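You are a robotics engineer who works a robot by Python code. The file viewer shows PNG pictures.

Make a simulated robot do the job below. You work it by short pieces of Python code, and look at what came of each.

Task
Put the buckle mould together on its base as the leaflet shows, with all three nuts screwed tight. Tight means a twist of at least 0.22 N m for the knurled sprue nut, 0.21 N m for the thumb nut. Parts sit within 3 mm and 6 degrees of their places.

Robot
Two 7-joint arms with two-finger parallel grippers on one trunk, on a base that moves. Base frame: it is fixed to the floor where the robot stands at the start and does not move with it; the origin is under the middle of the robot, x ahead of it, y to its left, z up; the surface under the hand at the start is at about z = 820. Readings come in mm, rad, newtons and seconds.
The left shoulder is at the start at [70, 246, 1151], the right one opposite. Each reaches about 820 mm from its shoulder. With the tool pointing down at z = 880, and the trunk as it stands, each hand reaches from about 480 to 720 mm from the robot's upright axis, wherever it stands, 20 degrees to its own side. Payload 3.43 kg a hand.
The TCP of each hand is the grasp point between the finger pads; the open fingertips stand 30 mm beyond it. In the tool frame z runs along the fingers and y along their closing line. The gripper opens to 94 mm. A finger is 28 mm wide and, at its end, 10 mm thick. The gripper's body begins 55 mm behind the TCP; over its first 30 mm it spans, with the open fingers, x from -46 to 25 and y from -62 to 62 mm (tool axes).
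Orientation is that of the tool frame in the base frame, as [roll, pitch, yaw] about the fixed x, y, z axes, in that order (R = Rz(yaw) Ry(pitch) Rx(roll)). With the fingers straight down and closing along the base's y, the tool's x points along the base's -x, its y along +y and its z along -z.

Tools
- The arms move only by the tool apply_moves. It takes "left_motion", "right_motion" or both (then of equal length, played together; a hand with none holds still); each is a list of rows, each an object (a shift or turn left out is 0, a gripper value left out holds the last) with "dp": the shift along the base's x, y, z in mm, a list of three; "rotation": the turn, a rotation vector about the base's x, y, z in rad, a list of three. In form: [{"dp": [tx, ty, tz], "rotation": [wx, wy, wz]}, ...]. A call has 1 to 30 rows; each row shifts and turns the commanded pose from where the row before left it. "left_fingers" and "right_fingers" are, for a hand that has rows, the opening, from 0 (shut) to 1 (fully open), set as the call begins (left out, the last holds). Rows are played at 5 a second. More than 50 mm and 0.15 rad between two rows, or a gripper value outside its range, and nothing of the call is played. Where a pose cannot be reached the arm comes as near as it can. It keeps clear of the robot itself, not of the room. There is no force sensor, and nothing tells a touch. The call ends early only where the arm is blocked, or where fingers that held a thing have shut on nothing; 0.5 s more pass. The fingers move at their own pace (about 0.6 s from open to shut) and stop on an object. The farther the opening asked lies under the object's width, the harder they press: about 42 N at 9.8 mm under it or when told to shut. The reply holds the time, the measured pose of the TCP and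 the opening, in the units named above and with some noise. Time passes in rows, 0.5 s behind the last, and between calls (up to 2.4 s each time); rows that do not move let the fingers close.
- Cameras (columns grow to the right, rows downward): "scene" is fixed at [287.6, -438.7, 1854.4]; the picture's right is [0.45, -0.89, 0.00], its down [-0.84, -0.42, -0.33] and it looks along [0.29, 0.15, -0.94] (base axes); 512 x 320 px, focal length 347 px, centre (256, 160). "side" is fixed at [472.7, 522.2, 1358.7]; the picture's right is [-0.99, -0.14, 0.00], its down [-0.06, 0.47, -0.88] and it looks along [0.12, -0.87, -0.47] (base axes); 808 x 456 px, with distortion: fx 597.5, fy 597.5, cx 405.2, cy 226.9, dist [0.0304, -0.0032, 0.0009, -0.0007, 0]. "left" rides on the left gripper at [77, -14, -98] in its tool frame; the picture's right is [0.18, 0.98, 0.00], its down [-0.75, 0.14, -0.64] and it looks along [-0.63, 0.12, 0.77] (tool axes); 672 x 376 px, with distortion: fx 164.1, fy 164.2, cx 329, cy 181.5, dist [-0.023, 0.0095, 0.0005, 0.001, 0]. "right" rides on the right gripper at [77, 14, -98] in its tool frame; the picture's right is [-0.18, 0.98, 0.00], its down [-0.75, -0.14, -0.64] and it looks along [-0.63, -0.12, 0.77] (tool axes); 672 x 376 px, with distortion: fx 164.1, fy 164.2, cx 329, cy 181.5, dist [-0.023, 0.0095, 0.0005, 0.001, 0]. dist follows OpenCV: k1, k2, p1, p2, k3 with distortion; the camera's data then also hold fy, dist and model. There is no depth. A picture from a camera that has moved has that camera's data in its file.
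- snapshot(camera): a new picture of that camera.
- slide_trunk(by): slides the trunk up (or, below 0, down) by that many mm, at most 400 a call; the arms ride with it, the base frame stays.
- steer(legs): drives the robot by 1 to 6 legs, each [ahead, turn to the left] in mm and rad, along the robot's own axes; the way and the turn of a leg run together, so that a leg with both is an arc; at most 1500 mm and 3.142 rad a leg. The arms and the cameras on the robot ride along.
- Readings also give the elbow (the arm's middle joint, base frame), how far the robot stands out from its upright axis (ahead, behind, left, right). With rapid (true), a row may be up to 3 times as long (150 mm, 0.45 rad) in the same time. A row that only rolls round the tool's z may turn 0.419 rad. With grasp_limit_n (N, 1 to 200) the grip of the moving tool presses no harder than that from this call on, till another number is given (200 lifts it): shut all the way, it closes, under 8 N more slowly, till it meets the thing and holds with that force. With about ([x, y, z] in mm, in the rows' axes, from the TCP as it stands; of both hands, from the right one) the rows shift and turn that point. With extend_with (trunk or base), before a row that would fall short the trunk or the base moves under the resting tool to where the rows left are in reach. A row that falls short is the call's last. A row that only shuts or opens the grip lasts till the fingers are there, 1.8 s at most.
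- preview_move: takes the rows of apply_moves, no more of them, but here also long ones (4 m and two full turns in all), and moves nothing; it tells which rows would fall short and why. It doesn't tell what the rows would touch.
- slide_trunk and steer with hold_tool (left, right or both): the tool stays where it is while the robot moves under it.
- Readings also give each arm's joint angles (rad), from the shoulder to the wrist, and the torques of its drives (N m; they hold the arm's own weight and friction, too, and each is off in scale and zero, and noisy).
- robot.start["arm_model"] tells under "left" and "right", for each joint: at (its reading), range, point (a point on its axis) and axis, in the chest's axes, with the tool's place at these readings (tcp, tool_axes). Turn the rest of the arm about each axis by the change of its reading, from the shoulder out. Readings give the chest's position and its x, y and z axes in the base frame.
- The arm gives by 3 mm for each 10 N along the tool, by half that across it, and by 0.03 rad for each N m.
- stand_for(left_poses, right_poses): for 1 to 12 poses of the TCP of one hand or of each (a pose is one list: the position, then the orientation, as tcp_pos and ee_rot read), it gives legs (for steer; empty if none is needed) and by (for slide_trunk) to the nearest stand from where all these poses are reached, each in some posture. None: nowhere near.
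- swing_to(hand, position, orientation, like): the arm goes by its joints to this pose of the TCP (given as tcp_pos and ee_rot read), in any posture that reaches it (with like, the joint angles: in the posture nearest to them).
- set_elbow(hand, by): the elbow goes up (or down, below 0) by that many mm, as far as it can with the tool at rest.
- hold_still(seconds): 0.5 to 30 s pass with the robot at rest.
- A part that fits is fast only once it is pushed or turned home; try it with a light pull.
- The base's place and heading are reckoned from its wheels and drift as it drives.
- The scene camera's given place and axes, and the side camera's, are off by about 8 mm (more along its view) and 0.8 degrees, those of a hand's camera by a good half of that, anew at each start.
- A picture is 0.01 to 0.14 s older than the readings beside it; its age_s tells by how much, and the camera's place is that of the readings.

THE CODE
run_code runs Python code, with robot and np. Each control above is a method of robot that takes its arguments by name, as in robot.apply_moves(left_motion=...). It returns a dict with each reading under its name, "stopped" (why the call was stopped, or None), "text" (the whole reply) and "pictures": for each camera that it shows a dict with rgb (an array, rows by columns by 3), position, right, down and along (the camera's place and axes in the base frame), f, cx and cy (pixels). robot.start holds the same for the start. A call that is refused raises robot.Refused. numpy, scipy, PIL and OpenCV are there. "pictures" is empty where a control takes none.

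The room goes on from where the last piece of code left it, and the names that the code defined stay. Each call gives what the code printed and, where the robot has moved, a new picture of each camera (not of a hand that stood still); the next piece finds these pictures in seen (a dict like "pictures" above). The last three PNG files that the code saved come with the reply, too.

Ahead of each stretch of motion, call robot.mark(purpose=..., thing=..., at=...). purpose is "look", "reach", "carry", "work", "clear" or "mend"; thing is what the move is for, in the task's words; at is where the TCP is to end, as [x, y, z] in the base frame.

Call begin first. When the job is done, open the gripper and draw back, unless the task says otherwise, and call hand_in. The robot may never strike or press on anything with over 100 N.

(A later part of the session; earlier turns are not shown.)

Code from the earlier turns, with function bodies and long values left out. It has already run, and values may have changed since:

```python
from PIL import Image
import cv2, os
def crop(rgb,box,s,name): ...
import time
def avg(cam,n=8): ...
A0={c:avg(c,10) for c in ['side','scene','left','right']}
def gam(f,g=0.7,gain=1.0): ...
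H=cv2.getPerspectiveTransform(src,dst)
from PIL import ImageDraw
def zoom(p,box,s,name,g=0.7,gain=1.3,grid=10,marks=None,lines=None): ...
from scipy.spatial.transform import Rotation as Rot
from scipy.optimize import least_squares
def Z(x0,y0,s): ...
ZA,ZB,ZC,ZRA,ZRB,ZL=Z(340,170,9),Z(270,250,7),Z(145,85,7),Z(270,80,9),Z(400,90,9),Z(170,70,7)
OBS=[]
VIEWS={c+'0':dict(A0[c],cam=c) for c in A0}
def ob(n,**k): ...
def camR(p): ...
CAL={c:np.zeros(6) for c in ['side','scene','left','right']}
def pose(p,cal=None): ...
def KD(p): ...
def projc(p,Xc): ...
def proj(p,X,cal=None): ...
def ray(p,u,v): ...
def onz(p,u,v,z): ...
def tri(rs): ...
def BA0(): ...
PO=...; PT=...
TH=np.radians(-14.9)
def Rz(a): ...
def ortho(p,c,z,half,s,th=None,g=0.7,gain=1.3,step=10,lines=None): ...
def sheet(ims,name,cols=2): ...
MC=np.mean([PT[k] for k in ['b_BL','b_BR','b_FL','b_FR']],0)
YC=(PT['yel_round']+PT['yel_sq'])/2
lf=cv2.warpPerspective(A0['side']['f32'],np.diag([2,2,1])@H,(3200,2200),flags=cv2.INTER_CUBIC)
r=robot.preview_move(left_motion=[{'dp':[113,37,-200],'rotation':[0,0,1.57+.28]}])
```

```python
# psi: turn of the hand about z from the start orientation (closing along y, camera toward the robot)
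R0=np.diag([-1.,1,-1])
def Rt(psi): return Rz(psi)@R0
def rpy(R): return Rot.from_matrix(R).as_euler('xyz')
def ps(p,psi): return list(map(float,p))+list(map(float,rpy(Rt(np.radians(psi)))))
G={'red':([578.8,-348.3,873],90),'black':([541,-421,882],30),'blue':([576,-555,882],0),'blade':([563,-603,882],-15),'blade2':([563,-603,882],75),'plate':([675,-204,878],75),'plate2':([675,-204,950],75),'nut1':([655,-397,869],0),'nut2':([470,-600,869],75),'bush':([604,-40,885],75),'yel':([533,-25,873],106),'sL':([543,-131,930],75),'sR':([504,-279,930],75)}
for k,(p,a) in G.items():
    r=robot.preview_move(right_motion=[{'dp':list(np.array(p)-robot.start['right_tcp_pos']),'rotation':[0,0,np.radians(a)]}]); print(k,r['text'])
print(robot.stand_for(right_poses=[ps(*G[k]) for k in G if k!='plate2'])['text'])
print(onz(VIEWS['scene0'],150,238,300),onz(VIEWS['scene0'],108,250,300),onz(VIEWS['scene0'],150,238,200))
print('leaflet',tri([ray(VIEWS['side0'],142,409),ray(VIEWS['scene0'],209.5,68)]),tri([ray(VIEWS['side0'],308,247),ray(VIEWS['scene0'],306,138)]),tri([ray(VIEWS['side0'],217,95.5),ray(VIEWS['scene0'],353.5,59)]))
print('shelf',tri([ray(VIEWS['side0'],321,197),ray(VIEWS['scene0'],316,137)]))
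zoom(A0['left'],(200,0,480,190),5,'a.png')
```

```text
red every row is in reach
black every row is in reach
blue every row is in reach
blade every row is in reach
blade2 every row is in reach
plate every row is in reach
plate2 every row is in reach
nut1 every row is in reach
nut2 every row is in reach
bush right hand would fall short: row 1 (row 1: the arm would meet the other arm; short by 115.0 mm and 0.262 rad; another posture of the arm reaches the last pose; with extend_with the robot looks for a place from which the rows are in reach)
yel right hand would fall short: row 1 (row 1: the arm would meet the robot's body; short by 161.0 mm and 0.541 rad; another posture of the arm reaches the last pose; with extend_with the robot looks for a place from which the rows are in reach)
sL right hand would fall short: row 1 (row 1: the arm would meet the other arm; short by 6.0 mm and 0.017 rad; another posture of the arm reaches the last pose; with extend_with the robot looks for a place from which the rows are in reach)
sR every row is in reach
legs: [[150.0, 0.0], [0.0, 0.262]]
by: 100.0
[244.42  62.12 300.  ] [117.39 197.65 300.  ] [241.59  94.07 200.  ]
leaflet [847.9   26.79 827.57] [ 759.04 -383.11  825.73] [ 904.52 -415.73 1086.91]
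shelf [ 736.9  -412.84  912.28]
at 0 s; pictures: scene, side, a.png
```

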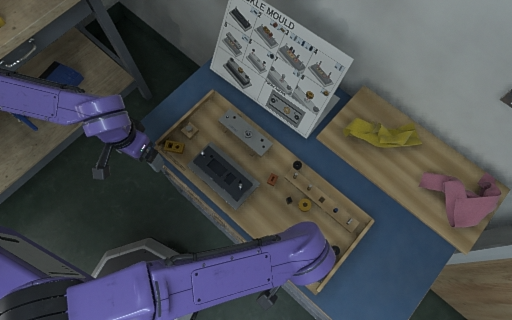

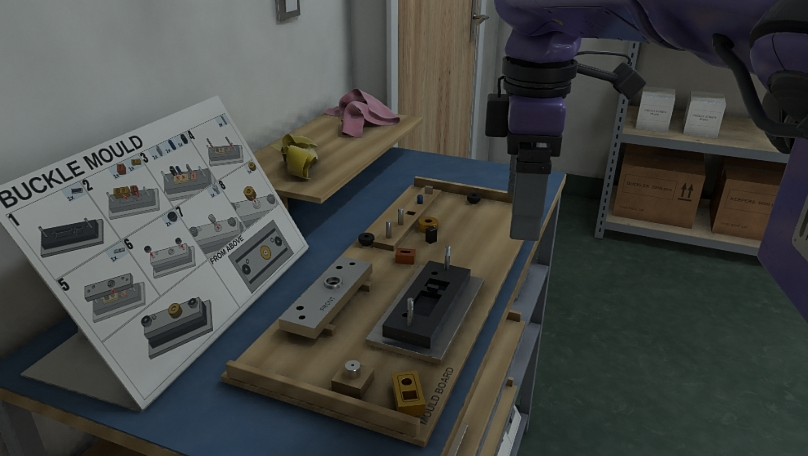

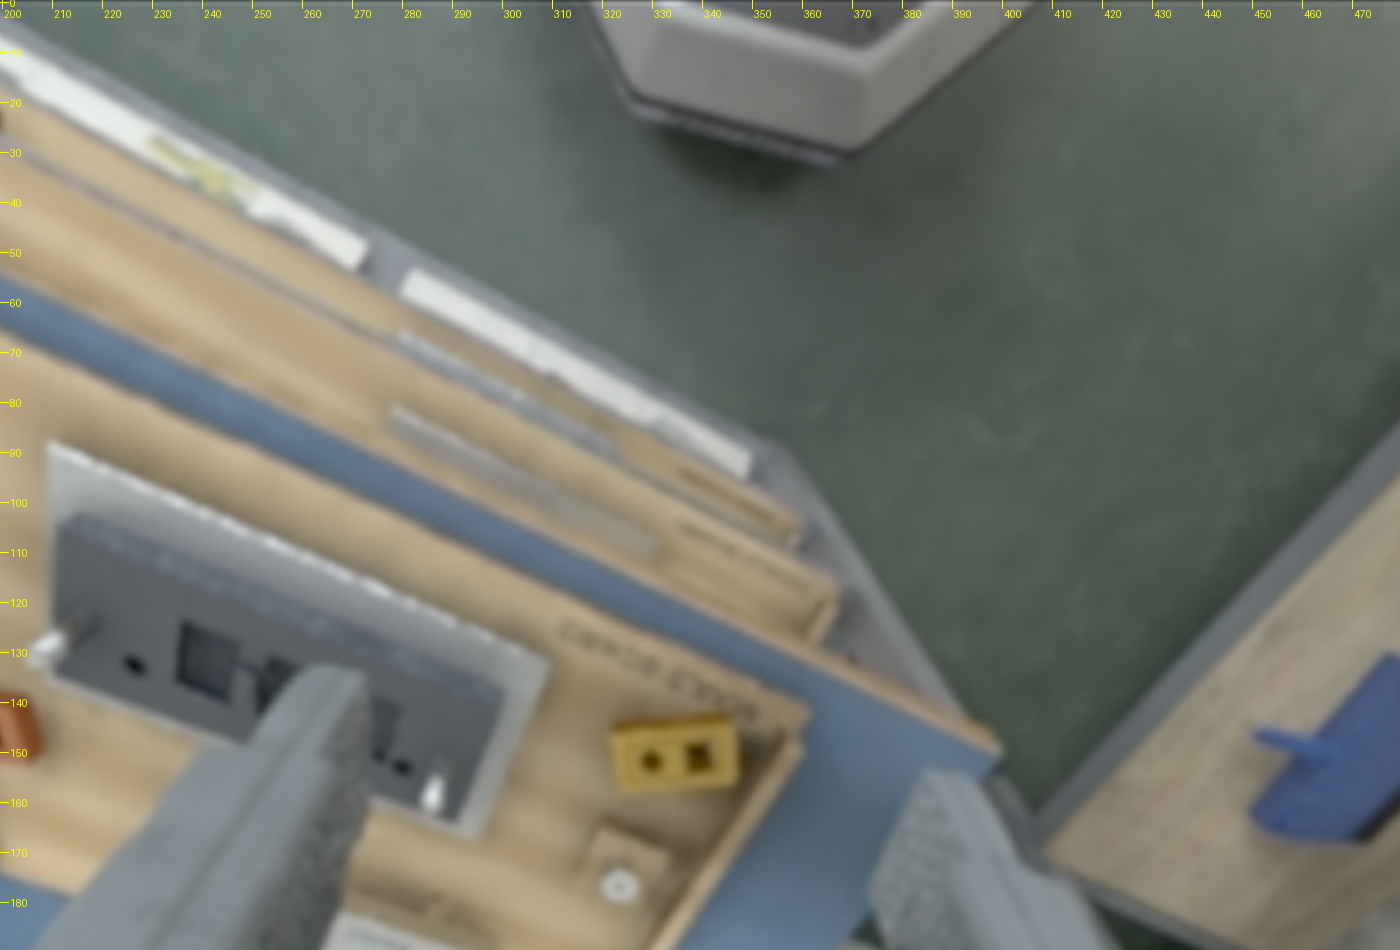

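```python
def W(a,l,z): return np.array([MC[0],MC[1],0])+Rz(TH)@np.array([a,l,z])
def test(hand,seq,turn=0,fwd=0):
    # seq: list of (p,psi deg); stand: turn then forward
    p0=np.array(robot.start[hand+'_tcp_pos']); a0=0; rows=[]
    for p,a in seq:
        q=Rz(-turn)@np.array(p,float)-[fwd,0,0]; a=np.radians(a)-turn
        rows.append({'dp':list(q-p0),'rotation':[0,0,a-a0]}); p0,a0=q,a
    return rows
Lseq=[([533,-25,873],106),([533,-25,960],106),(W(0,23,960),75),(W(0,23,895),75),([604,-40,960],75),([604,-40,885],75),(W(0,-13,980),75),(W(0,-13,930),75)]
for turn,fwd in [(0,0),(-.13,50),(-.26,0),(-.26,60)]:
    print(turn,fwd,robot.preview_move(left_motion=test('left',Lseq,turn,fwd))['text'])
AM=robot.start['arm_model']
for h in AM:
    p=np.array(AM[h]['point']); print(np.linalg.norm(p[3]-p[1]),np.linalg.norm(p[5]-p[3]))
```

```text
0 0 left hand would fall short: row 3, 4, 5, 7, 8 (row 3: joint 2 at its end (1 is at the shoulder); short by 20.0 mm and 0.07 rad; no clear posture reaches the last pose from here; it does with the base 100.0 mm ahead and 0.0 to the left; it does with the tool turned by [-0.14, -0.506, 0.0] rad about the base axes; with extend_with the robot looks for a place from which the rows are in reach)
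-0.13 50 every row is in reach
-0.26 0 every row is in reach
-0.26 60 every row is in reach
291.0460101083676 335.7784090736032
291.05348305766756 335.70226391849076
at 0 s; pictures: scene, side
```

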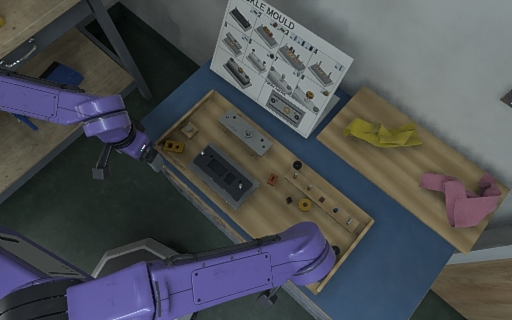

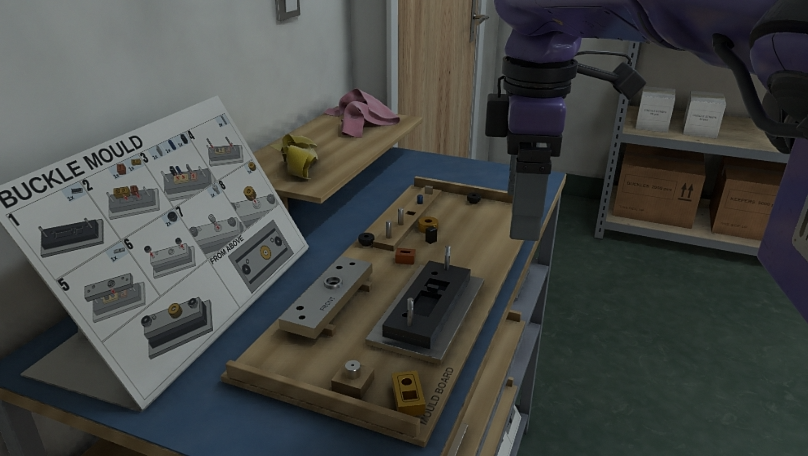

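```python
Rseq=[([400,-480,1100],0),([578.8,-348.3,873],90),(W(0,-30,930),75),(W(0,-30,895),75),([541,-421,882],30),(W(0,35,900),75),([576,-555,882],75),([563,-603,882],-15),([563,-603,950],-15),(W(0,-30,900),-15),([616,-406,895],75),(W(14,60,910),75),([675,-204,878],75),([675,-204,960],75),(W(0,0,960),75),([655,-397,869],0),([655,-397,960],0),(W(0,77,950),75),(W(0,77,925),75),([470,-600,869],75),(W(0,-77,950),75),(W(0,-77,925),75),(W(0,-13,960),75)]
for turn,fwd in [(-.13,40),(-.13,60),(-.2,40),(-.2,60),(-.2,80),(-.26,40),(-.26,60),(-.26,80)]:
    rr=test('right',Rseq,turn,fwd)
    ll=[{'dp':[100,330,0]}]+[{} for _ in rr[1:]]
    t=[]
    r=robot.preview_move(right_motion=rr[:15],left_motion=ll[:15]); t.append(r['text'][:200])
    rr=test('right',Rseq[:1]+Rseq[14:],turn,fwd)
    r=robot.preview_move(right_motion=rr,left_motion=ll[:len(rr)]); t.append(r['text'][:200])
    t.append(robot.preview_move(left_motion=test('left',Lseq,turn,fwd))['text'][:200])
    def dist(seq,sy): 
        d=[np.linalg.norm(Rz(-turn)@np.array(p,float)-[fwd,0,0]+[0,0,190]-[70,sy,1151]) for p,a in seq]; return round(min(d)),round(max(d))
    print(turn,fwd,t,dist(Rseq[1:],-246),dist(Lseq,246))
```

```text
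-0.13 40 ['left hand would fall short: row 1, 2, 3, 4, 5, 6, 7, 8, 9, 10, 11, 12, 13, 14, 15 (row 1: joint 7 at its end (1 is at the shoulder); short by 25.0 mm and 0.017 rad; another posture of the arm reaches ', 'left hand would fall short: row 1, 2, 3, 4, 5, 6, 7, 8, 9, 10 (row 1: joint 7 at its end (1 is at the shoulder); short by 25.0 mm and 0.017 rad; another posture of the arm reaches the last pose; with ', 'every row is in reach'] (428, 606) (467, 589)
-0.13 60 ['left hand would fall short: row 1, 2, 3, 4, 5, 6, 7, 8, 9, 10, 11, 12, 13, 14, 15 (row 1: joint 7 at its end (1 is at the shoulder); short by 25.0 mm and 0.017 rad; another posture of the arm reaches ', 'left hand would fall short: row 1, 2, 3, 4, 5, 6, 7, 8, 9, 10 (row 1: joint 7 at its end (1 is at the shoulder); short by 25.0 mm and 0.017 rad; another posture of the arm reaches the last pose; with ', 'every row is in reach'] (408, 587) (450, 574)
-0.2 40 ['left hand would fall short: row 1, 2, 3, 4, 5, 6, 7, 8, 9, 10, 11, 12, 13, 14, 15 (row 1: joint 7 at its end (1 is at the shoulder); short by 25.0 mm and 0.017 rad; another posture of the arm reaches ', 'left hand would fall short: row 1, 2, 3, 4, 5, 6, 7, 8, 9, 10 (row 1: joint 7 at its end (1 is at the shoulder); short by 25.0 mm and 0.017 rad; another posture of the arm reaches the last pose; with ', 'every row is in reach'] (446, 624) (449, 570)
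-0.2 60 ['left hand would fall short: row 1, 2, 3, 4, 5, 6, 7, 8, 9, 10, 11, 12, 13, 14, 15 (row 1: joint 7 at its end (1 is at the shoulder); short by 25.0 mm and 0.017 rad; another posture of the arm reaches ', 'left hand would fall short: row 1, 2, 3, 4, 5, 6, 7, 8, 9, 10 (row 1: joint 7 at its end (1 is at the shoulder); short by 25.0 mm and 0.017 rad; another posture of the arm reaches the last pose; with ', 'every row is in reach'] (426, 605) (430, 555)
-0.2 80 ['left hand would fall short: row 1, 2, 3, 4, 5, 6, 7, 8, 9, 10, 11, 12, 13, 14, 15 (row 1: joint 7 at its end (1 is at the shoulder); short by 25.0 mm and 0.017 rad; another posture of the arm reaches ', 'left hand would fall short: row 1, 2, 3, 4, 5, 6, 7, 8, 9, 10 (row 1: joint 7 at its end (1 is at the shoulder); short by 25.0 mm and 0.017 rad; another posture of the arm reaches the last pose; with ', 'every row is in reach'] (406, 587) (412, 540)
-0.26 40 ['left hand would fall short: row 1, 2, 3, 4, 5, 6, 7, 8, 9, 10, 11, 12, 13, 14, 15 (row 1: joint 7 at its end (1 is at the shoulder); short by 25.0 mm and 0.017 rad; another posture of the arm reaches ', 'left hand would fall short: row 1, 2, 3, 4, 5, 6, 7, 8, 9, 10 (row 1: joint 7 at its end (1 is at the shoulder); short by 25.0 mm and 0.017 rad; another posture of the arm reaches the last pose; with ', 'every row is in reach'] (461, 640) (433, 555)
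-0.26 60 ['left hand would fall short: row 1, 2, 3, 4, 5, 6, 7, 8, 9, 10, 11, 12, 13, 14, 15 (row 1: joint 7 at its end (1 is at the shoulder); short by 25.0 mm and 0.017 rad; another posture of the arm reaches ', 'left hand would fall short: row 1, 2, 3, 4, 5, 6, 7, 8, 9, 10 (row 1: joint 7 at its end (1 is at the shoulder); short by 25.0 mm and 0.017 rad; another posture of the arm reaches the last pose; with ', 'every row is in reach'] (442, 622) (414, 539)
-0.26 80 ['left hand would fall short: row 1, 2, 3, 4, 5, 6, 7, 8, 9, 10, 11, 12, 13, 14, 15 (row 1: joint 7 at its end (1 is at the shoulder); short by 25.0 mm and 0.017 rad; another posture of the arm reaches ', 'left hand would fall short: row 1, 2, 3, 4, 5, 6, 7, 8, 9, 10 (row 1: joint 7 at its end (1 is at the shoulder); short by 25.0 mm and 0.017 rad; another posture of the arm reaches the last pose; with ', 'every row is in reach'] (423, 603) (395, 523)
at 0 s; pictures: scene, side
```

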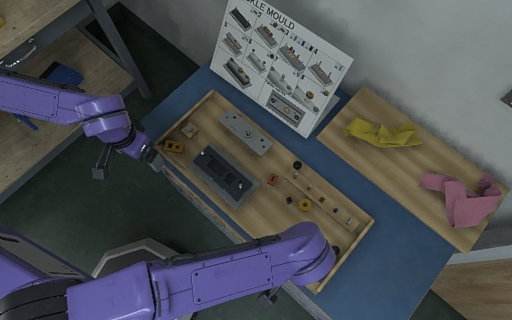

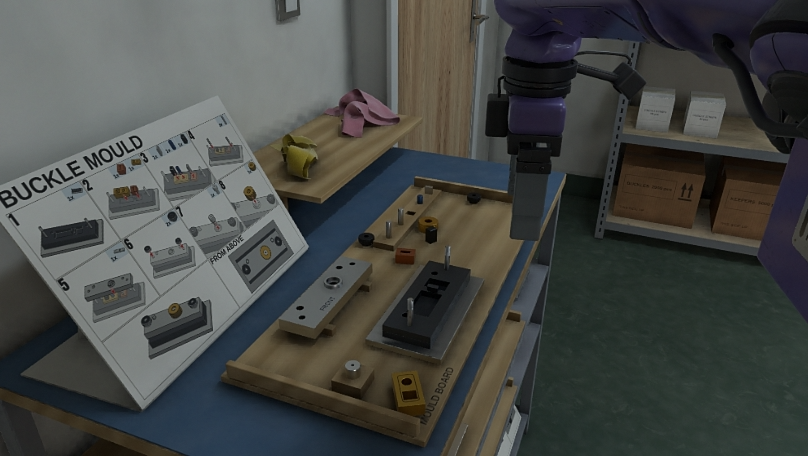

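```python
for turn,fwd in [(-.13,60),(-.16,70),(-.2,80),(-.26,80)]:
    rr=test('right',Rseq,turn,fwd)
    ll=[{'dp':[80,300,-50],'rotation':[0,0,1.6]}]+[{} for _ in rr[1:]]
    t=[]
    r=robot.preview_move(right_motion=rr[:15],left_motion=ll[:15]); t.append(r['text'][:250])
    rr=test('right',Rseq[:1]+Rseq[14:],turn,fwd)
    r=robot.preview_move(right_motion=rr,left_motion=ll[:len(rr)]); t.append(r['text'][:250])
    t.append(robot.preview_move(left_motion=test('left',Lseq,turn,fwd))['text'][:200])
    print(turn,fwd,t,dist(Rseq[1:],-246),dist(Lseq,246))
# base corners and the table's lowest shelf
for a,b in [((326,21),(177,258)),((368,31),(125,238))]:
    print(onz(VIEWS['left0'],*a,100),onz(VIEWS['left0'],*a,200))
print('table edge',onz(VIEWS['left0'],400,149,820)@Rz(TH),onz(VIEWS['right0'],161,67,820)@Rz(TH))
print('low corner',tri([ray(VIEWS['left0'],367,116),ray(VIEWS['right0'],503,90)])@Rz(TH))
zoom(A0['scene'],(0,160,340,320),4,'a.png',g=0.5)
zoom(A0['right'],(140,0,640,130),3,'b.png',g=0.5)
```

```text
-0.13 60 ['every row is in reach', 'every row is in reach', 'every row is in reach'] (408, 587) (450, 574)
-0.16 70 ['every row is in reach', 'every row is in reach', 'every row is in reach'] (406, 585) (432, 558)
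-0.2 80 ['every row is in reach', 'every row is in reach', 'every row is in reach'] (406, 587) (412, 540)
-0.26 80 ['every row is in reach', 'every row is in reach', 'every row is in reach'] (423, 603) (395, 523)
[ 249.3  -105.35  100.  ] [ 257.73 -102.7   200.  ]
[246.63 107.51 100.  ] [255.3   90.84 200.  ]
table edge [458.19 272.89 820.  ] [ 460.05 -720.11  820.  ]
low corner [471.83 223.96 602.73]
at 0 s; pictures: scene, side, a.png, b.png
```

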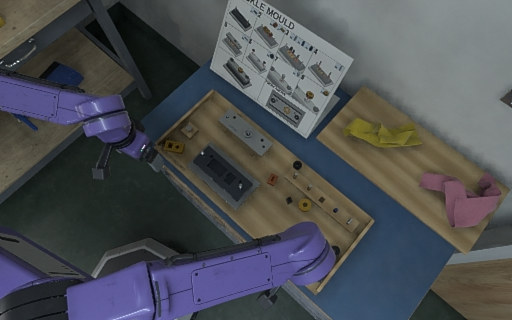

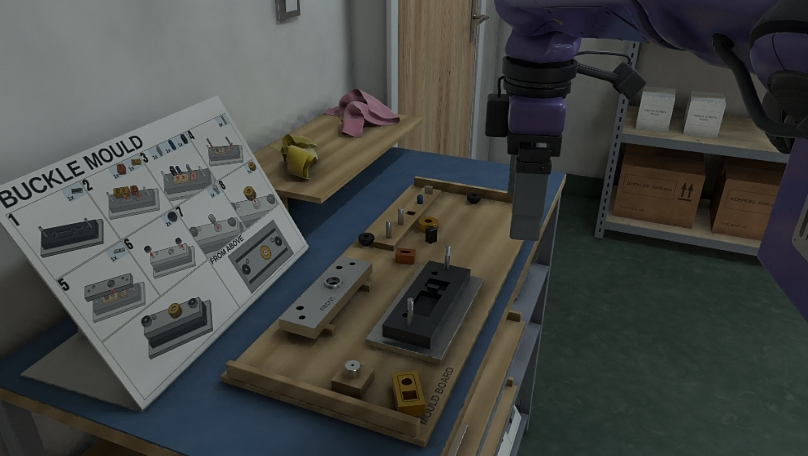

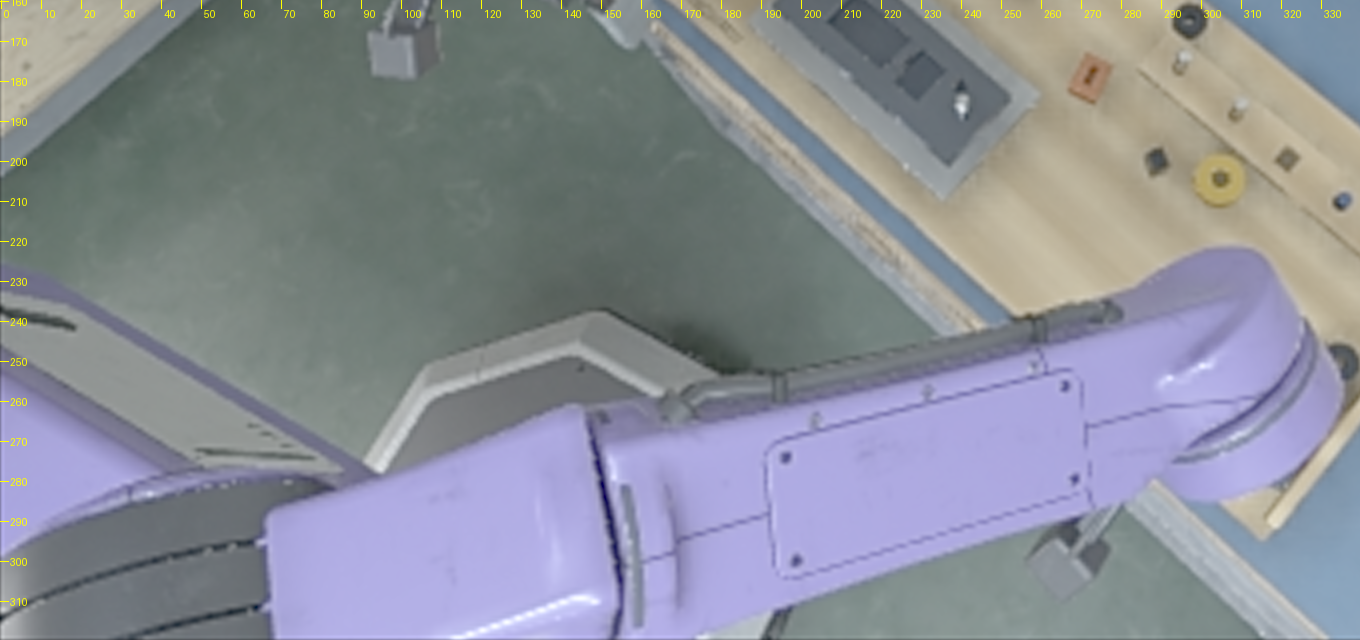

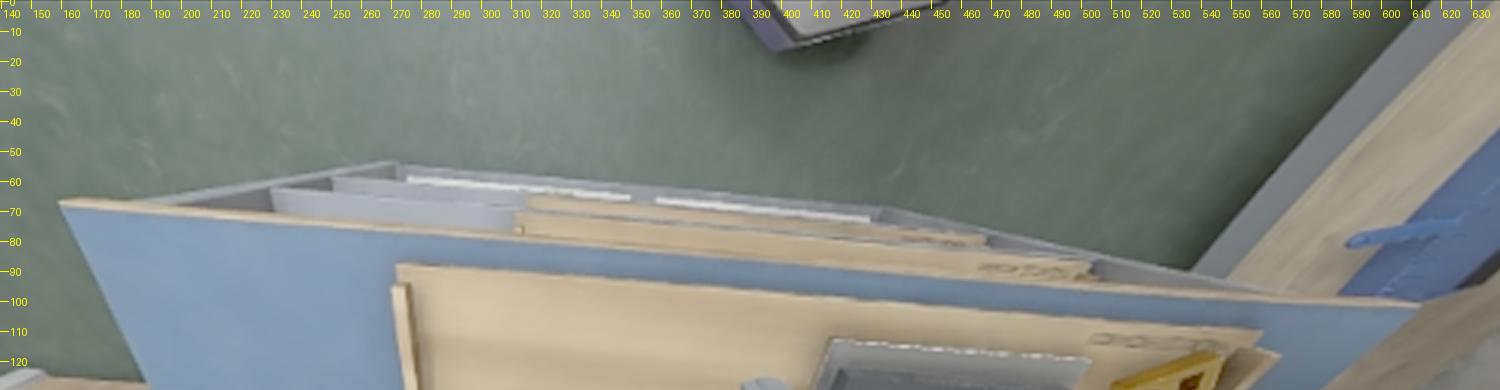

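```python
LOG=[]
def show(r,h=None):
    LOG.append({k:v for k,v in r.items() if k!='pictures'})
    s=f"t={r.get('time_s')} stopped={r['stopped']}"
    for hh in ([h] if h else ['left','right']):
        s+=f"\n {hh} {r[hh+'_tcp_pos']} {r[hh+'_ee_rot']} w={r[hh+'_width']}\n   q={r[hh+'_joint angles']} tq={r[hh+'_joint torques']} el={r[hh+'_elbow']}"
    print(s,' chest',r['chest position'])
robot.mark(purpose='reach',thing='the mould base and its parts (stand where both arms reach them)',at=[351,-539,1132])
r=robot.steer(legs=[[70,-0.16]]); show(r); print(r['text']); print(r['pictures'].keys())
for c in ['left','right','side','scene']:
    VIEWS[c+'1']=dict(avg(c,8 if c in('left','right') else 3),cam=c)
    print(c,VIEWS[c+'1']['position'],VIEWS[c+'1']['along']*1000,VIEWS[c+'1']['right']*1000)
```

```text
t=1.8 stopped=None
 left [474.3, -135.9, 1104.6] [-3.139, 0.001, 2.978] w=94.1
   q=[2.231, 0.119, 1.29, 1.553, 1.71, 1.717, -2.374] tq=[13.12, 4.2, 7.31, -4.02, 0.04, -0.14, 0.05] el=[412.6, 190.9, 1322.6]
 right [348.8, -539.0, 1134.0] [-3.141, 0.001, 2.978] w=93.9
   q=[2.96, -0.052, -0.766, 1.899, 0.564, -1.36, -0.442] tq=[9.01, -7.78, -0.72, -4.8, 0.01, 0.09, 0.05] el=[170.5, -274.0, 1432.5]  chest [70.4, -4.9, 1151.9]
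time_s: 1.8
left_tcp_pos: [474.3, -135.9, 1104.6]
left_ee_rot: [-3.139, 0.001, 2.978]
left_width: 94.1
left_joint angles: [2.231, 0.119, 1.29, 1.553, 1.71, 1.717, -2.374]
left_joint torques: [13.12, 4.2, 7.31, -4.02, 0.04, -0.14, 0.05]
left_elbow: [412.6, 190.9, 1322.6]
right_tcp_pos: [348.8, -539.0, 1134.0]
right_ee_rot: [-3.141, 0.001, 2.978]
right_width: 93.9
right_joint angles: [2.96, -0.052, -0.766, 1.899, 0.564, -1.36, -0.442]
right_joint torques: [9.01, -7.78, -0.72, -4.8, 0.01, 0.09, 0.05]
right_elbow: [170.5, -274.0, 1432.5]
trunk travel left (down, up): [-731.0, 109.0]
robot x, y, heading: [71.4, -5.0, -0.158]
stands out: [478.0, 272.0, 317.0, 543.0]
chest position: [70.4, -4.9, 1151.9]
chest axes: [[0.9866, -0.163, 0.001], [0.163, 0.9866, -0.0006], [-0.0009, 0.0008, 1.0]]
dict_keys([])
left [ 395.7 -136.2 1204.6] [ 643.5   12.2 -765.3] [-22.5 999.7  -3. ]
right [ 275.8 -513.4 1231. ] [ 604.4 -219.7 -765.8] [342.1 939.6   0.5]
side [ 472.7  522.2 1358.7] [ 119.1 -872.7 -473.5] [-990.8 -135.3    0. ]
scene [ 287.6 -438.7 1854.4] [ 293.5  147.9 -944.5] [ 450. -893.    0.]
at 2 s; pictures: scene, right, left, side
```

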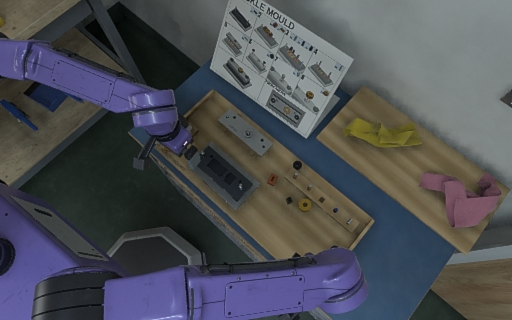

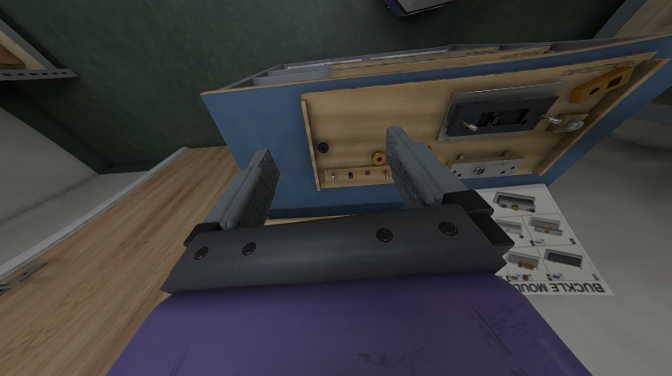

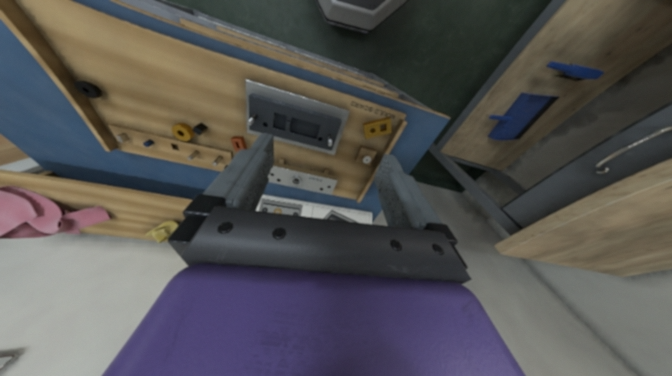

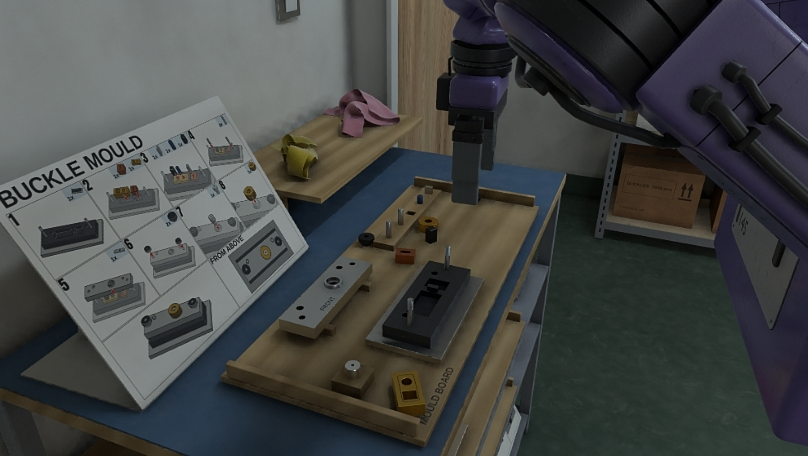

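```python
src=r'''
import numpy as np, cv2
from scipy.spatial.transform import Rotation as Rot
from scipy.ndimage import map_coordinates, gaussian_filter1d
PAR={}; PRI={}
def par(n,v,s=3.): PAR[n]=float(v); PRI[n]=(float(v),s)
def pars(pre,s=3.,**k):
    for a,b in k.items(): par(pre+'.'+a,b,s)
def rv(v): return cv2.Rodrigues(np.asarray(v,float))[0]
def inst(n,x,y,z,th=0,s=3.,sz=1.,sth=.1,st=1e-5):
    par(n+'.x',x,s);par(n+'.y',y,s);par(n+'.z',z,sz);par(n+'.th',th,sth);par(n+'.rx',0,st);par(n+'.ry',0,st)
def ipose(P,n): return rv([P[n+'.rx'],P[n+'.ry'],0])@Rz(P[n+'.th']),np.array([P[n+'.x'],P[n+'.y'],P[n+'.z']])
# primitives in the object's frame: name, kind (box, cyl, rect, circ), centre of the foot, half sizes and height, edges used
def shape(P,o):
    g=lambda k:P[o.rstrip('12')+'.'+k]
    if o=='static':
        p=lambda k:P[k]; zt=p('blk.zt'); zf=p('fl.zt')
        def bx(n,z0=0): return (n,'box',((p(n+'.a0')+p(n+'.a1'))/2,(p(n+'.l0')+p(n+'.l1'))/2,z0),((p(n+'.a1')-p(n+'.a0'))/2,(p(n+'.l1')-p(n+'.l0'))/2,p(n+'.h')),1)
        return [bx('board',-p('board.h')),bx('railL'),bx('railR'),bx('rack'),bx('hold'),
         ('fl','box',(0,0,0),(p('fl.a'),p('fl.l'),zf),1),('blk','box',(0,0,zf),(p('blk.a'),p('blk.l'),zt-zf),1),
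         ('pY','rect',(0,p('pY.c'),zt),(p('pY.a'),p('pY.l'),0),1),('pR','rect',(0,p('pR.c'),zt),(p('pR.a'),p('pR.l'),0),1),
         ('run','box',(0,p('run.c'),zt),(p('run.a'),p('run.l'),p('run.h')),1),
         ('dL','circ',(p('d.a'),p('d.l'),zt),(p('d.r'),p('d.r'),0),1),('dR','circ',(p('d.a2'),-p('d.l2'),zt),(p('d.r'),p('d.r'),0),1),
         ('sL','cyl',(0,p('s.l'),zt),(p('s.r'),p('s.r'),p('s.h')),.3),('sR','cyl',(0,-p('s.l'),zt),(p('s.r'),p('s.r'),p('s.h')),.3),
         ('rsq','rect',(p('rsq.x'),p('rsq.y'),p('rack.h')),(p('rsq.a'),p('rsq.l'),0),1)]
    if o=='yel': return [('b','box',(0,0,0),(g('a'),g('l'),g('h')),1),('sq','rect',(0,g('sc'),g('h')),(g('sa'),g('sl'),0),1),('rd','circ',(0,g('rc'),g('h')),(g('r'),g('r'),0),1)]
    if o=='red': return [('b','box',(0,0,0),(g('a'),g('l'),g('h')),1),('sq','rect',(0,g('sc'),g('h')),(g('sa'),g('sl'),0),1)]
    if o in('black','blade'): return [('b','box',(0,0,0),(g('a'),g('l'),g('h')),1)]
    if o in('blue','dow1','dow2'): return [('b','cyl',(0,0,0),(g('r'),g('r'),g('h')),1)]
    if o in('nut1','nut2'): return [('f','cyl',(0,0,0),(g('r0'),g('r0'),g('h0')),1),('b','cyl',(0,0,g('h0')),(g('r'),g('r'),g('h')-g('h0')),1),('o','circ',(0,0,g('h')),(g('ri'),g('ri'),0),1)]
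    if o=='snut': return [('b','cyl',(0,0,0),(g('r'),g('r'),g('h')),1),('o','circ',(0,0,g('h')),(g('ri'),g('ri'),0),1)]
    if o=='bush': return [('b','cyl',(0,0,0),(g('r'),g('r'),g('h')),1),('o','circ',(0,0,g('h')),(g('ri'),g('ri'),0),1),('f','cyl',(0,0,-g('h0')),(g('r0'),g('r0'),g('h0')),1)]
    if o=='plate':
        h=g('h'); c=lambda n,a,l,r:(n,'circ',(a,l,h),(r,r,0),1)
        return [('b','box',(0,0,0),(g('a'),g('l'),h),1),c('sL',0,P['s.l'],g('rs')),c('sR',0,-P['s.l'],g('rs')),c('dL',P['d.a'],P['d.l'],g('rd')),c('dR',P['d.a2'],-P['d.l2'],g('rd')),
          ('boss','cyl',(0,g('bc'),h),(g('br'),g('br'),g('bh')),.6),('bo','circ',(0,g('bc'),h+g('bh')),(g('bi'),g('bi'),0),1)]
SHOTS={}
AZ=0.1857
def mount(h):
    s=1 if h=='right' else -1; c,sn=np.cos(AZ),s*np.sin(AZ); t=np.radians(40)
    al=np.array([-c*np.sin(t),-sn*np.sin(t),np.cos(t)]); ri=np.array([-sn,c,0]); return np.array([ri,np.cross(al,ri),al]).T,np.array([78*c,78*sn,-98.])
MT={h:mount(h) for h in('left','right')}
def six(P,n): return np.array([P[n+'.'+k] for k in '012345'])
def par6(n,sp,sr,v=None):
    for i in range(6):
        par(n+'.%d'%i,0,(sp if np.isscalar(sp) else sp[i]) if i<3 else sr)
        if v is not None: PAR[n+'.%d'%i]=float(v[i])
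def toolpose(P,sn,h):
    R,t,w=SHOTS[sn]['tool'][h]; d=six(P,'T'+sn+h); R,t=rv(d[3:])@R,t+d[:3]
    if SHOTS[sn].get('odo'): o=six(P,'odo'); Ro=rv(o[3:]); R,t=Ro@R,Ro@t+o[:3]
    return R,t
def campose(P,sn,c):
    d=six(P,'C'+c)
    if c in MT:
        R,t=toolpose(P,sn,c); Rm,tm=MT[c]; R,t=R@Rm,t+R@tm
    else:
        p=SHOTS[sn]['pics'][c]; R,t=p['R'],np.array(p['position'])
    return R@rv(d[3:]),t+R@d[:3]
def objpose(P,sn,o):
    Rb,tb=ipose(P,'B')
    if o=='static': return Rb,tb
    fr,n=SHOTS[sn]['state'][o]; R,t=ipose(P,n)
    if fr=='B': return Rb@R,tb+Rb@t
    Rh,th=toolpose(P,sn,fr); Rh=Rh@R0; return Rh@R,th+Rh@t
def prims(P,sn,objs=None):
    out={}
    for o in ['static']+list(SHOTS[sn]['state']):
        if objs is not None and o not in objs: continue
        R,t=objpose(P,sn,o)
        for n,k,c,d,e in shape(P,o): out[o+':'+n]=(k,R,t+R@np.array(c,float),np.array(d,float),e)
    return out
def handprims(P,sn):
    out={}
    for h in SHOTS[sn]['tool']:
        R,t=toolpose(P,sn,h); w=SHOTS[sn]['tool'][h][2]/2
        def b(n,x0,x1,y0,y1,z0,z1): out[h+':'+n]=('box',R,t+R@np.array([(x0+x1)/2,(y0+y1)/2,z0]),np.array([(x1-x0)/2,abs(y1-y0)/2,z1-z0]),0)
        for s in(1,-1):
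            b('f%d'%s,-15,15,s*(w-.7),s*(w+11.5),0,31); b('g%d'%s,-15.5,15.5,s*(w-.7),s*(w+17),-60,13)
        b('body',-48,27,-66,66,-140,-50); b('wr',-55,55,-55,55,-260,-135)
    return out
def blocked(C,X,pr,eps=0.35):
    bl=np.zeros(len(X),bool)
    for n,(k,R,t,d,e) in pr.items():
        if k not in('box','cyl'): continue
        o=(C-t)@R; D=(X-t)@R-o; D=np.where(abs(D)<1e-9,1e-9,D)
        za,zb=(eps-o[2])/D[:,2],(d[2]-eps-o[2])/D[:,2]; lo,hi=np.minimum(za,zb),np.maximum(za,zb)
        if k=='box':
            for i in(0,1):
                a,b=(-d[i]+eps-o[i])/D[:,i],(d[i]-eps-o[i])/D[:,i]; lo=np.maximum(lo,np.minimum(a,b)); hi=np.minimum(hi,np.maximum(a,b))
        else:
            A=D[:,0]**2+D[:,1]**2; B=o[0]*D[:,0]+o[1]*D[:,1]; Cc=o[0]**2+o[1]**2-(d[0]-eps)**2; q=B*B-A*Cc; sq=np.sqrt(np.maximum(q,0))
            lo=np.maximum(lo,(-B-sq)/A); hi=np.where(q>0,np.minimum(hi,(-B+sq)/A),-1)
        bl|=(np.maximum(lo,0)<np.minimum(hi,1))
    return bl
def edgesamples(k,d,cl,step):
    U=[];T=[];Wt=[]
    def seg(a,b,w,m=1.2):
        a,b=np.array(a,float),np.array(b,float); L=np.linalg.norm((b-a)*d); m=max(m,step*.6)
        if L<=2*m: s=np.array([.5])
        else: s=np.linspace(m/L,1-m/L,int(min(40,max(2,(L-2*m)/step))))
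        U.append(a+(b-a)*s[:,None]); T.append(np.tile((b-a)*d/max(L,1e-6),(len(s),1))); Wt.append(np.full(len(s),w))
    cs=[(1,1),(-1,1),(-1,-1),(1,-1)]
    if k in('box','rect'):
        for i in range(4):
            a,b=cs[i],cs[(i+1)%4]; seg((*a,1),(*b,1),1)
            if k=='box': seg((*a,0),(*b,0),.7); seg((*a,0),(*a,1),1)
    else:
        n=int(np.clip(2*np.pi*d[0]/step,12,60)); a=np.arange(n)*2*np.pi/n
        for z,w in([(1,1),(0,.7)] if k=='cyl' else [(1,1)]):
            U.append(np.c_[np.cos(a),np.sin(a),np.full(n,z)]); T.append(np.c_[-np.sin(a),np.cos(a),0*a]); Wt.append(np.full(n,w))
        r=np.hypot(*cl[:2])
        if k=='cyl' and r>d[0]*1.3:
            for s in(1,-1):
                a=np.arctan2(cl[1],cl[0])+s*np.arccos(d[0]/r); seg((np.cos(a),np.sin(a),0),(np.cos(a),np.sin(a),1),1)
    return np.concatenate(U),np.concatenate(T),np.concatenate(Wt)
def ycc(p):
    if 'ycc' not in p: p['ycc']=cv2.cvtColor((255*(np.clip(p['f32'],0,255)/255)**0.85).astype(np.float32),cv2.COLOR_RGB2YCrCb)
    return p['ycc']
def measure(sn,c,rng=1.5,objs=None,skip=(),gmin=2.5,P=None):
    P=P or PAR; p=SHOTS[sn]['pics'][c]; Rc,tc=campose(P,sn,c); pr=prims(P,sn); occ=dict(pr); occ.update(handprims(P,sn))
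    N=[];U=[];X=[];TT=[];Wt=[];NN=[]
    skip=list(skip)+SHOTS[sn].get('skip',{}).get(c,[])
    for n,(k,R,t,d,e) in pr.items():
        o=n.split(':')[0]
        if not e: continue
        use=not((objs is not None and o not in objs and n not in objs) or n in skip or o in skip)
        step=1.5*np.linalg.norm(t-tc)/p['f']
        u,tt,w=edgesamples(k,d,(tc-t)@R,step); N+= [n]*len(u); U.append(u); X.append(t+(u*d)@R.T); TT.append(tt@R.T); Wt.append(w*e*use)
    N=np.array(N);U,X,TT,Wt=map(np.concatenate,(U,X,TT,Wt))
    Xc=(X-tc)@Rc; uv=projc(p,Xc); Hh,Ww=p['f32'].shape[:2]
    ok=(Wt>0)&(Xc[:,2]>20)&(np.hypot(Xc[:,0],Xc[:,1])<2.2*Xc[:,2])&(uv[:,0]>4)&(uv[:,0]<Ww-5)&(uv[:,1]>4)&(uv[:,1]<Hh-5)
    ok[ok]&=~blocked(tc,X[ok],occ)
    for poly in SHOTS[sn].get('mask',{}).get(c,[]):
        m=np.zeros((Hh,Ww),np.uint8); cv2.fillPoly(m,[np.int32(poly)],1); ok[ok]&=m[uv[ok,1].astype(int),uv[ok,0].astype(int)]==0
    N,U,X,TT,Wt,uv=[a[ok] for a in(N,U,X,TT,Wt,uv)]
    if len(N)==0: return None
    tg=projc(p,(X+.2*TT-tc)@Rc)-uv; tg/=np.linalg.norm(tg,axis=1)[:,None]+1e-12; nr=np.c_[-tg[:,1],tg[:,0]]
    s=np.arange(-rng-1,rng+1.01,.125); im=ycc(p); prof=0
    for k in(-.6,0,.6):
        q=(uv[:,None]+nr[:,None]*s[None,:,None]+k*tg[:,None]).astype(np.float32); prof=prof+cv2.remap(im,q[...,0],q[...,1],cv2.INTER_LANCZOS4)/3
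    g=gaussian_filter1d(prof,3.,axis=1,order=1,mode='nearest')*8; g=np.sqrt(g[...,0]**2+2.*(g[...,1]**2+g[...,2]**2))
    pk=np.zeros_like(g,bool); pk[:,1:-1]=(g[:,1:-1]>=g[:,:-2])&(g[:,1:-1]>g[:,2:]); pk&=abs(s)<=rng
    sc=g*pk*np.exp(-.5*(s/(rng*.8))**2); i=np.clip(sc.argmax(1),1,len(s)-2); j=np.arange(len(i)); gm=g[j,i]*pk[j,i]
    den=g[j,i-1]-2*g[j,i]+g[j,i+1]; off=s[i]+.125*.5*(g[j,i-1]-g[j,i+1])/np.where(abs(den)<1e-9,-1e-9,den)
    ok=gm>gmin; sig=np.sqrt(.22**2+(2.0/np.maximum(gm,.1))**2)/Wt
    m=dict(sn=sn,c=c,N=N[ok],U=U[ok],uv=(uv+nr*off[:,None])[ok],nr=nr[ok],sig=sig[ok],all=uv)
    m['grp']={n:np.where(m['N']==n)[0] for n in set(m['N'])}; m['objs']={n.split(':')[0] for n in m['grp']}
    return m
def mres(P,m):
    pr=prims(P,m['sn'],m['objs']); X=np.zeros((len(m['N']),3))
    for n,i in m['grp'].items(): k,R,t,d,e=pr[n]; X[i]=t+(m['U'][i]*d)@R.T
    Rc,tc=campose(P,m['sn'],m['c'])
    return ((projc(SHOTS[m['sn']]['pics'][m['c']],(X-tc)@Rc)-m['uv'])*m['nr']).sum(1)/m['sig']
class Spy(dict):
    def __init__(s,d): super().__init__(d); s.used=set()
    def __getitem__(s,k): s.used.add(k); return super().__getitem__(k)
COV={}
def solve(ms,free,it=3,extra=()):
    free=list(dict.fromkeys(free)); ix={n:i for i,n in enumerate(free)}; fs=[(lambda P,m=m:mres(P,m)) for m in ms if m is not None and len(m['N'])]+list(extra)
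    Js=[]
    for f in fs:
        sp=Spy(PAR); r=f(sp); us=[n for n in sp.used if n in ix]; J=np.zeros((len(r),len(us)))
        for k,n in enumerate(us):
            v=PAR[n]; PAR[n]=v+1e-5; J[:,k]=(f(PAR)-r)/1e-5; PAR[n]=v
        Js.append((J,np.array([ix[n] for n in us],int),r))
    s=np.array([PRI[n][1] for n in free]); x0=np.array([PAR[n]-PRI[n][0] for n in free]); dx=np.zeros(len(free))
    for _ in range(8):
        Hs=np.diag(1/s**2); b=-x0/s**2
        for J,i,r in Js:
            if not len(i): continue
            w=1/(1+((r+J@dx[i])/(1.5 if _>1 else 5))**2); Hs[np.ix_(i,i)]+=J.T@(J*w[:,None]); b[i]-=J.T@(w*r)
        dx=s*np.linalg.solve(Hs*s*s[:,None],b*s)
    Cv=np.linalg.inv(Hs*s*s[:,None])
    for n in free: PAR[n]+=dx[ix[n]]; COV[n]=np.sqrt(Cv[ix[n],ix[n]])*s[ix[n]]
    return [round(float(np.median(abs(r+J@dx[i]))),2) for J,i,r in Js]
def sel(*pre): return [n for n in PAR if any(n==p or n.startswith(p+'.') for p in pre)]
def fit(views,free,rngs=(3,2,1.5,1.2),extra=(),**k):
    for rg in rngs:
        ms=[measure(v[0],v[1],rg,objs=v[2] if len(v)>2 else None,**k) for v in views]; out=solve(ms,free,extra=extra)
    return out,[len(m['N']) if m else 0 for m in ms]
def overlay(sn,c,box,s,name=None,g=.7,gain=1.3,pts=True):
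    p=SHOTS[sn]['pics'][c]; Rc,tc=campose(PAR,sn,c); pr=prims(PAR,sn); occ=dict(pr); occ.update(handprims(PAR,sn))
    if len(box)==2:
        u,v=projc(p,(np.array(box[0])-tc)@Rc); hw,hh=(box[1],box[1]) if np.isscalar(box[1]) else box[1]; box=(int(u)-hw,int(v)-hh,int(u)+hw,int(v)+hh)
    im=zoom(p,box,s,None,g,gain); d=ImageDraw.Draw(im)
    if pts:
      for n,(k,R,t,dd,e) in pr.items():
        u,_,_=edgesamples(k,dd,(tc-t)@R,.8*np.linalg.norm(t-tc)/p['f']*8/s); X=t+(u*dd)@R.T; X=X[~blocked(tc,X,occ)]; Xc=(X-tc)@Rc; Xc=Xc[Xc[:,2]>10]
        for a,b in (projc(p,Xc)-box[:2]+.5)*s-.5: d.rectangle([a-.6,b-.6,a+.6,b+.6],fill=(0,255,0) if n.startswith('static') else (255,0,255))
    if name: im.save(name)
    return im
def tool_from_pic(p,h):
    Rm,tm=MT[h]; R=camR(p)@Rm.T; return R,np.array(p['position'])-R@tm
def addshot(sn,pics,widths,state,tools=None,sp=.7,sr=.002):
    S=dict(pics=pics,state=dict(state),tool={})
    for c,p in pics.items():
        p['R']=camR(p)
        if c in MT: S['tool'][c]=(*tool_from_pic(p,c),widths[c])
    for h,v in (tools or {}).items(): S['tool'][h]=(*v,widths[h])
    for h in S['tool']: par6('T'+sn+h,sp,sr)
    SHOTS[sn]=S; return S
def pp(*pre):
    for p in pre: print(p,' '.join('%s=%.2f(%.2f)'%((n.split('.')[1],)+tuple(np.array([PAR[n],COV.get(n,0)])*(57.296 if n.split('.')[1] in('th','rx','ry','3','4','5') else 1))) for n in sel(p) if PRI[n][1]>1e-4))
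'''
exec(src)
MC0=W(0,.6,832.3)
def toB(X): return (np.array(X)-MC0)@Rz(TH)
V=VIEWS
print('railL top near corner',toB(tri([ray(V['side0'],*ZB(1028,1228)),ray(V['right0'],*ZRB(1503,260)),ray(V['left0'],*ZL(1335,563))])))
print('railL top inner corner',toB(onz(V['side0'],*ZB(1052,1180),856)))
print('railL far',toB(tri([ray(V['side0'],225.5,363.5),ray(V['scene0'],*ZC(474,30)),ray(V['left0'],*ZL(1040,1008))])))
print('railR far',toB(tri([ray(V['side0'],*ZA(683,55)),ray(V['scene0'],*ZC(1608,951)),ray(V['right0'],*ZRA(122,975))])))
print('railR near',toB(tri([ray(V['scene0'],*ZC(1218,1452)),ray(V['right0'],*ZRA(5,140))])),toB(tri([ray(V['scene0'],*ZC(1198,1437)),ray(V['right0'],*ZRA(45,140))])))
print('board',toB(onz(V['scene0'],*ZC(1194,1473),832.3)),toB(onz(V['right0'],*ZRA(17,72),832.3)),toB(onz(V['side0'],220.5,375.5,832.3)))
```

```text
railL top near corner [-68.53 229.97  21.66]
railL top inner corner [-70.28 221.32  23.7 ]
railL far [189.03 229.13  23.65]
railR far [ 190.85 -428.02   22.46]
railR near [ -69.85 -428.12   23.14] [ -70.78 -418.72   24.17]
board [ -80.07 -429.21    0.  ] [ -79.33 -430.13    0.  ] [200.08 229.02   0.  ]
at 2 s; pictures: none, as the robot has not moved
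```

```python
inst('B',*MC0,TH,s=5,sz=5,sth=.02)
pars('board',a0=-80,a1=200,l0=-430,l1=230,h=12)
pars('railL',a0=-70,a1=190,l0=220,l1=228,h=24)
pars('railR',a0=-70,a1=190,l0=-428,l1=-420,h=24)
pars('rack',a0=120.5,a1=160,l0=-399,l1=-146,h=12)
pars('hold',a0=15,a1=55,l0=160.5,l1=200.5,h=18.5)
pars('fl',a=54,l=104.5,zt=12); pars('blk',a=34.7,l=92.5,zt=32)
pars('pY',c=23,a=16.2,l=29); pars('pR',c=-30.5,a=16.2,l=12); pars('run',c=-12.3,a=8,l=4.5,h=6)
pars('d',a=14.4,l=59.3,a2=14.4,l2=59.3,r=4.7); pars('s',l=77,r=4,h=42); pars('rsq',x=140.3,y=-274.4,a=8.3,l=7)
pars('yel',a=15.8,l=28.6,h=18.5,sc=11.5,sa=8.2,sl=7,rc=-11.5,r=6.2)
pars('red',a=15.7,l=11.6,h=18.5,sc=0,sa=8.2,sl=2.6)
pars('black',a=7.8,l=6.6,h=27.5); pars('blade',a=7.8,l=2.2,h=27.5); pars('blue',r=5.8,h=27.5); pars('dow',r=4.7,h=44)
pars('nut',r=14.5,r0=10,h0=6,h=16,ri=4); pars('snut',r=19,h=18,ri=6.5); pars('bush',r=10.5,h=15,ri=2,r0=6,h0=15)
pars('plate',a=27.3,l=92.5,h=19,rs=4.6,rd=5.2,bc=-13,br=13,bh=6,bi=10.5)
for c in CAL: par6('C'+c,*(([5,5,8],.009) if c in('side','scene') else ([3,3,4],.005)),v=CAL[c])
par6('odo',[3,3,.01],.005); PRI['odo.3']=PRI['odo.4']=(0,1e-5)
def put(o,X,z,th=0,sth=.1,sz=.01): b=toB(X); inst(o+'_0',b[0],b[1],z,np.radians(th),sz=sz,sth=sth); STATE[o]=('B',o+'_0')
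STATE={}
put('yel',YC,0,31.2); put('red',PT['red'],0,14); put('black',PT['black'],0,60,sth=1)
put('blade',PT['blade'],0,0); put('blue',PT['blue'],0,sth=1e-5); put('dow1',PT['dow1'],0,sth=1e-5); put('dow2',PT['dow2'],0,sth=1e-5)
put('nut1',PT['nut1'],0,sth=1e-5); put('nut2',PT['nut2'],0,sth=1e-5); put('snut',PT['snut'],0,sth=1e-5); put('bush',PT['bush'],18.5,sth=1e-5,sz=1)
put('plate',(PT['pl_sL']+PT['pl_sR'])/2,12,0,sz=2)
addshot('0',{c:VIEWS[c+'0'] for c in CAL},dict(left=94,right=94),STATE,sp=.5,sr=.001)['odo']=True
addshot('1',{c:VIEWS[c+'1'] for c in CAL},dict(left=94,right=94),STATE)
SHOTS['0']['mask']={'scene':[[(0,240),(255,235),(305,217),(325,225),(340,260),(320,286),(270,319),(0,319)],[(100,100),(150,125),(168,165),(100,190)]]}
SHOTS['1']['mask']={'scene':[[(0,260),(300,255),(340,242),(365,262),(375,319),(0,319)],[(140,80),(182,90),(205,150),(200,175),(120,170)]]}
V01=[('0',c) for c in CAL]+[('1','left'),('1','right')]
t=time.time()
print(fit(V01,[n for n in PAR if n[0]=='T']+sel('odo'),rngs=(3,2)))
print(fit(V01,list(PAR),rngs=(2,1.5,1.2,1.2)),time.time()-t)
pp(*sorted({n.split('.')[0] for n in PAR}))
overlay('0','side',(340,170,500,300),9,'a.png'); overlay('0','side',(270,250,490,450),7,'b.png'); overlay('1','right',(290,50,660,200),4.5,'c.png')
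```

```text
([1.37, 1.14, 1.44, 1.08, 1.09, 1.19], [2450, 1390, 1305, 1231, 1571, 1351])
([0.51, 0.55, 0.74, 0.52, 0.58, 0.5], [2391, 1332, 1242, 1227, 1531, 1339]) 5.350360155105591
B x=524.31(1.90) y=-203.99(1.86) z=835.05(2.13) th=-14.89(0.16)
Cleft 0=0.82(1.82) 1=-2.25(1.78) 2=-1.60(2.15) 3=0.27(0.06) 4=0.08(0.11) 5=0.18(0.13)
Cright 0=0.17(1.86) 1=-0.38(1.87) 2=5.76(2.24) 3=-0.25(0.06) 4=0.10(0.11) 5=0.24(0.13)
Cscene 0=2.77(2.20) 1=-3.13(2.15) 2=-7.25(2.49) 3=0.49(0.07) 4=-0.26(0.09) 5=-0.24(0.15)
Cside 0=1.57(2.73) 1=-3.26(1.99) 2=-1.83(2.48) 3=0.42(0.01) 4=0.60(0.14) 5=-0.27(0.08)
T0left 0=-0.42(0.46) 1=0.03(0.45) 2=0.54(0.41) 3=-0.03(0.05) 4=-0.02(0.05) 5=-0.02(0.05)
T0right 0=0.42(0.46) 1=-0.01(0.45) 2=0.09(0.41) 3=0.01(0.05) 4=-0.03(0.05) 5=-0.02(0.05)
T1left 0=0.68(0.59) 1=-0.14(0.57) 2=-1.10(0.42) 3=0.16(0.05) 4=0.10(0.06) 5=0.05(0.08)
T1right 0=-0.71(0.60) 1=0.14(0.57) 2=-0.32(0.43) 3=-0.01(0.05) 4=0.06(0.06) 5=0.08(0.08)
black a=7.75(0.09) l=6.65(0.13) h=25.60(0.19)
black_0 x=71.69(0.17) y=-204.48(0.41) z=0.00(0.01) th=55.84(0.89)
blade a=8.93(0.15) l=0.00(0.13) h=25.32(0.22)
blade_0 x=138.67(0.32) y=-372.94(0.75) z=-0.00(0.01) th=2.11(1.32)
blk a=34.78(0.07) l=91.83(0.18) zt=30.67(0.09)
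blue r=5.55(0.07) h=25.47(0.20)
blue_0 x=139.62(0.30) y=-325.13(0.64) z=-0.00(0.01)
board a0=-80.65(0.16) a1=198.51(0.39) l0=-429.57(0.86) l1=231.03(0.46) h=8.57(0.13)
bush r=9.36(0.05) h=14.61(0.20) ri=2.10(0.08) r0=6.00(3.00) h0=15.00(3.00)
bush_0 x=34.92(0.10) y=180.26(0.36) z=16.51(0.20)
d a=14.13(0.09) l=59.18(0.15) a2=13.86(0.10) l2=59.31(0.15) r=4.18(0.06)
dow r=4.88(0.05) h=42.08(0.17)
dow1_0 x=140.25(0.29) y=-170.40(0.35) z=-0.00(0.01)
dow2_0 x=140.26(0.29) y=-225.54(0.45) z=-0.00(0.01)
fl a=53.59(0.11) l=104.39(0.21) zt=11.42(0.08)
hold a0=14.76(0.07) a1=54.74(0.14) l0=160.17(0.33) l1=200.44(0.40) h=16.98(0.10)
nut r=13.74(0.06) r0=9.02(0.17) h0=5.56(0.19) h=14.69(0.10) ri=3.65(0.07)
nut1_0 x=174.87(0.35) y=-151.18(0.31) z=-0.00(0.01)
nut2_0 x=48.07(0.14) y=-395.18(0.76) z=0.00(0.01)
odo 0=-0.12(0.78) 1=0.46(0.86) 2=0.00(0.01) 5=-0.01(0.07)
pR c=-31.28(0.11) a=16.28(0.08) l=12.24(0.09)
pY c=21.67(0.11) a=16.33(0.06) l=29.51(0.11)
plate a=28.54(0.07) l=92.21(0.19) h=17.80(0.11) rs=3.97(0.07) rd=4.43(0.07) bc=-13.37(0.13) br=10.01(0.11) bh=5.91(0.10) bi=10.15(0.08)
plate_0 x=145.21(0.28) y=40.10(0.11) z=11.22(0.13) th=0.03(0.03)
rack a0=119.51(0.24) a1=159.92(0.33) l0=-400.71(0.78) l1=-144.58(0.31) h=11.22(0.09)
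railL a0=-69.50(0.16) a1=188.81(0.39) l0=219.39(0.43) l1=229.21(0.45) h=20.40(0.08)
railR a0=-70.19(0.24) a1=189.51(0.41) l0=-429.20(0.83) l1=-419.61(0.81) h=20.55(0.09)
red a=15.90(0.08) l=11.91(0.10) h=16.65(0.12) sc=-0.01(0.18) sa=8.03(0.16) sl=2.98(0.15)
red_0 x=89.02(0.19) y=-124.48(0.26) z=0.00(0.01) th=15.17(0.36)
rsq x=139.58(0.32) y=-275.23(0.55) a=8.39(0.15) l=7.14(0.15)
run c=-13.13(0.11) a=8.07(0.11) l=4.30(0.10) h=7.82(0.13)
s l=77.09(0.17) r=3.81(0.09) h=41.05(0.28)
snut r=18.40(0.06) h=16.33(0.11) ri=6.25(0.09)
snut_0 x=93.07(0.20) y=-247.59(0.48) z=-0.00(0.01)
yel a=16.01(0.05) l=29.05(0.08) h=16.87(0.08) sc=11.80(0.10) sa=8.08(0.08) sl=6.87(0.08) rc=-11.13(0.11) r=5.73(0.07)
yel_0 x=-37.53(0.09) y=176.52(0.35) z=0.00(0.01) th=31.02(0.10)
at 2 s; pictures: a.png, b.png, c.png
```

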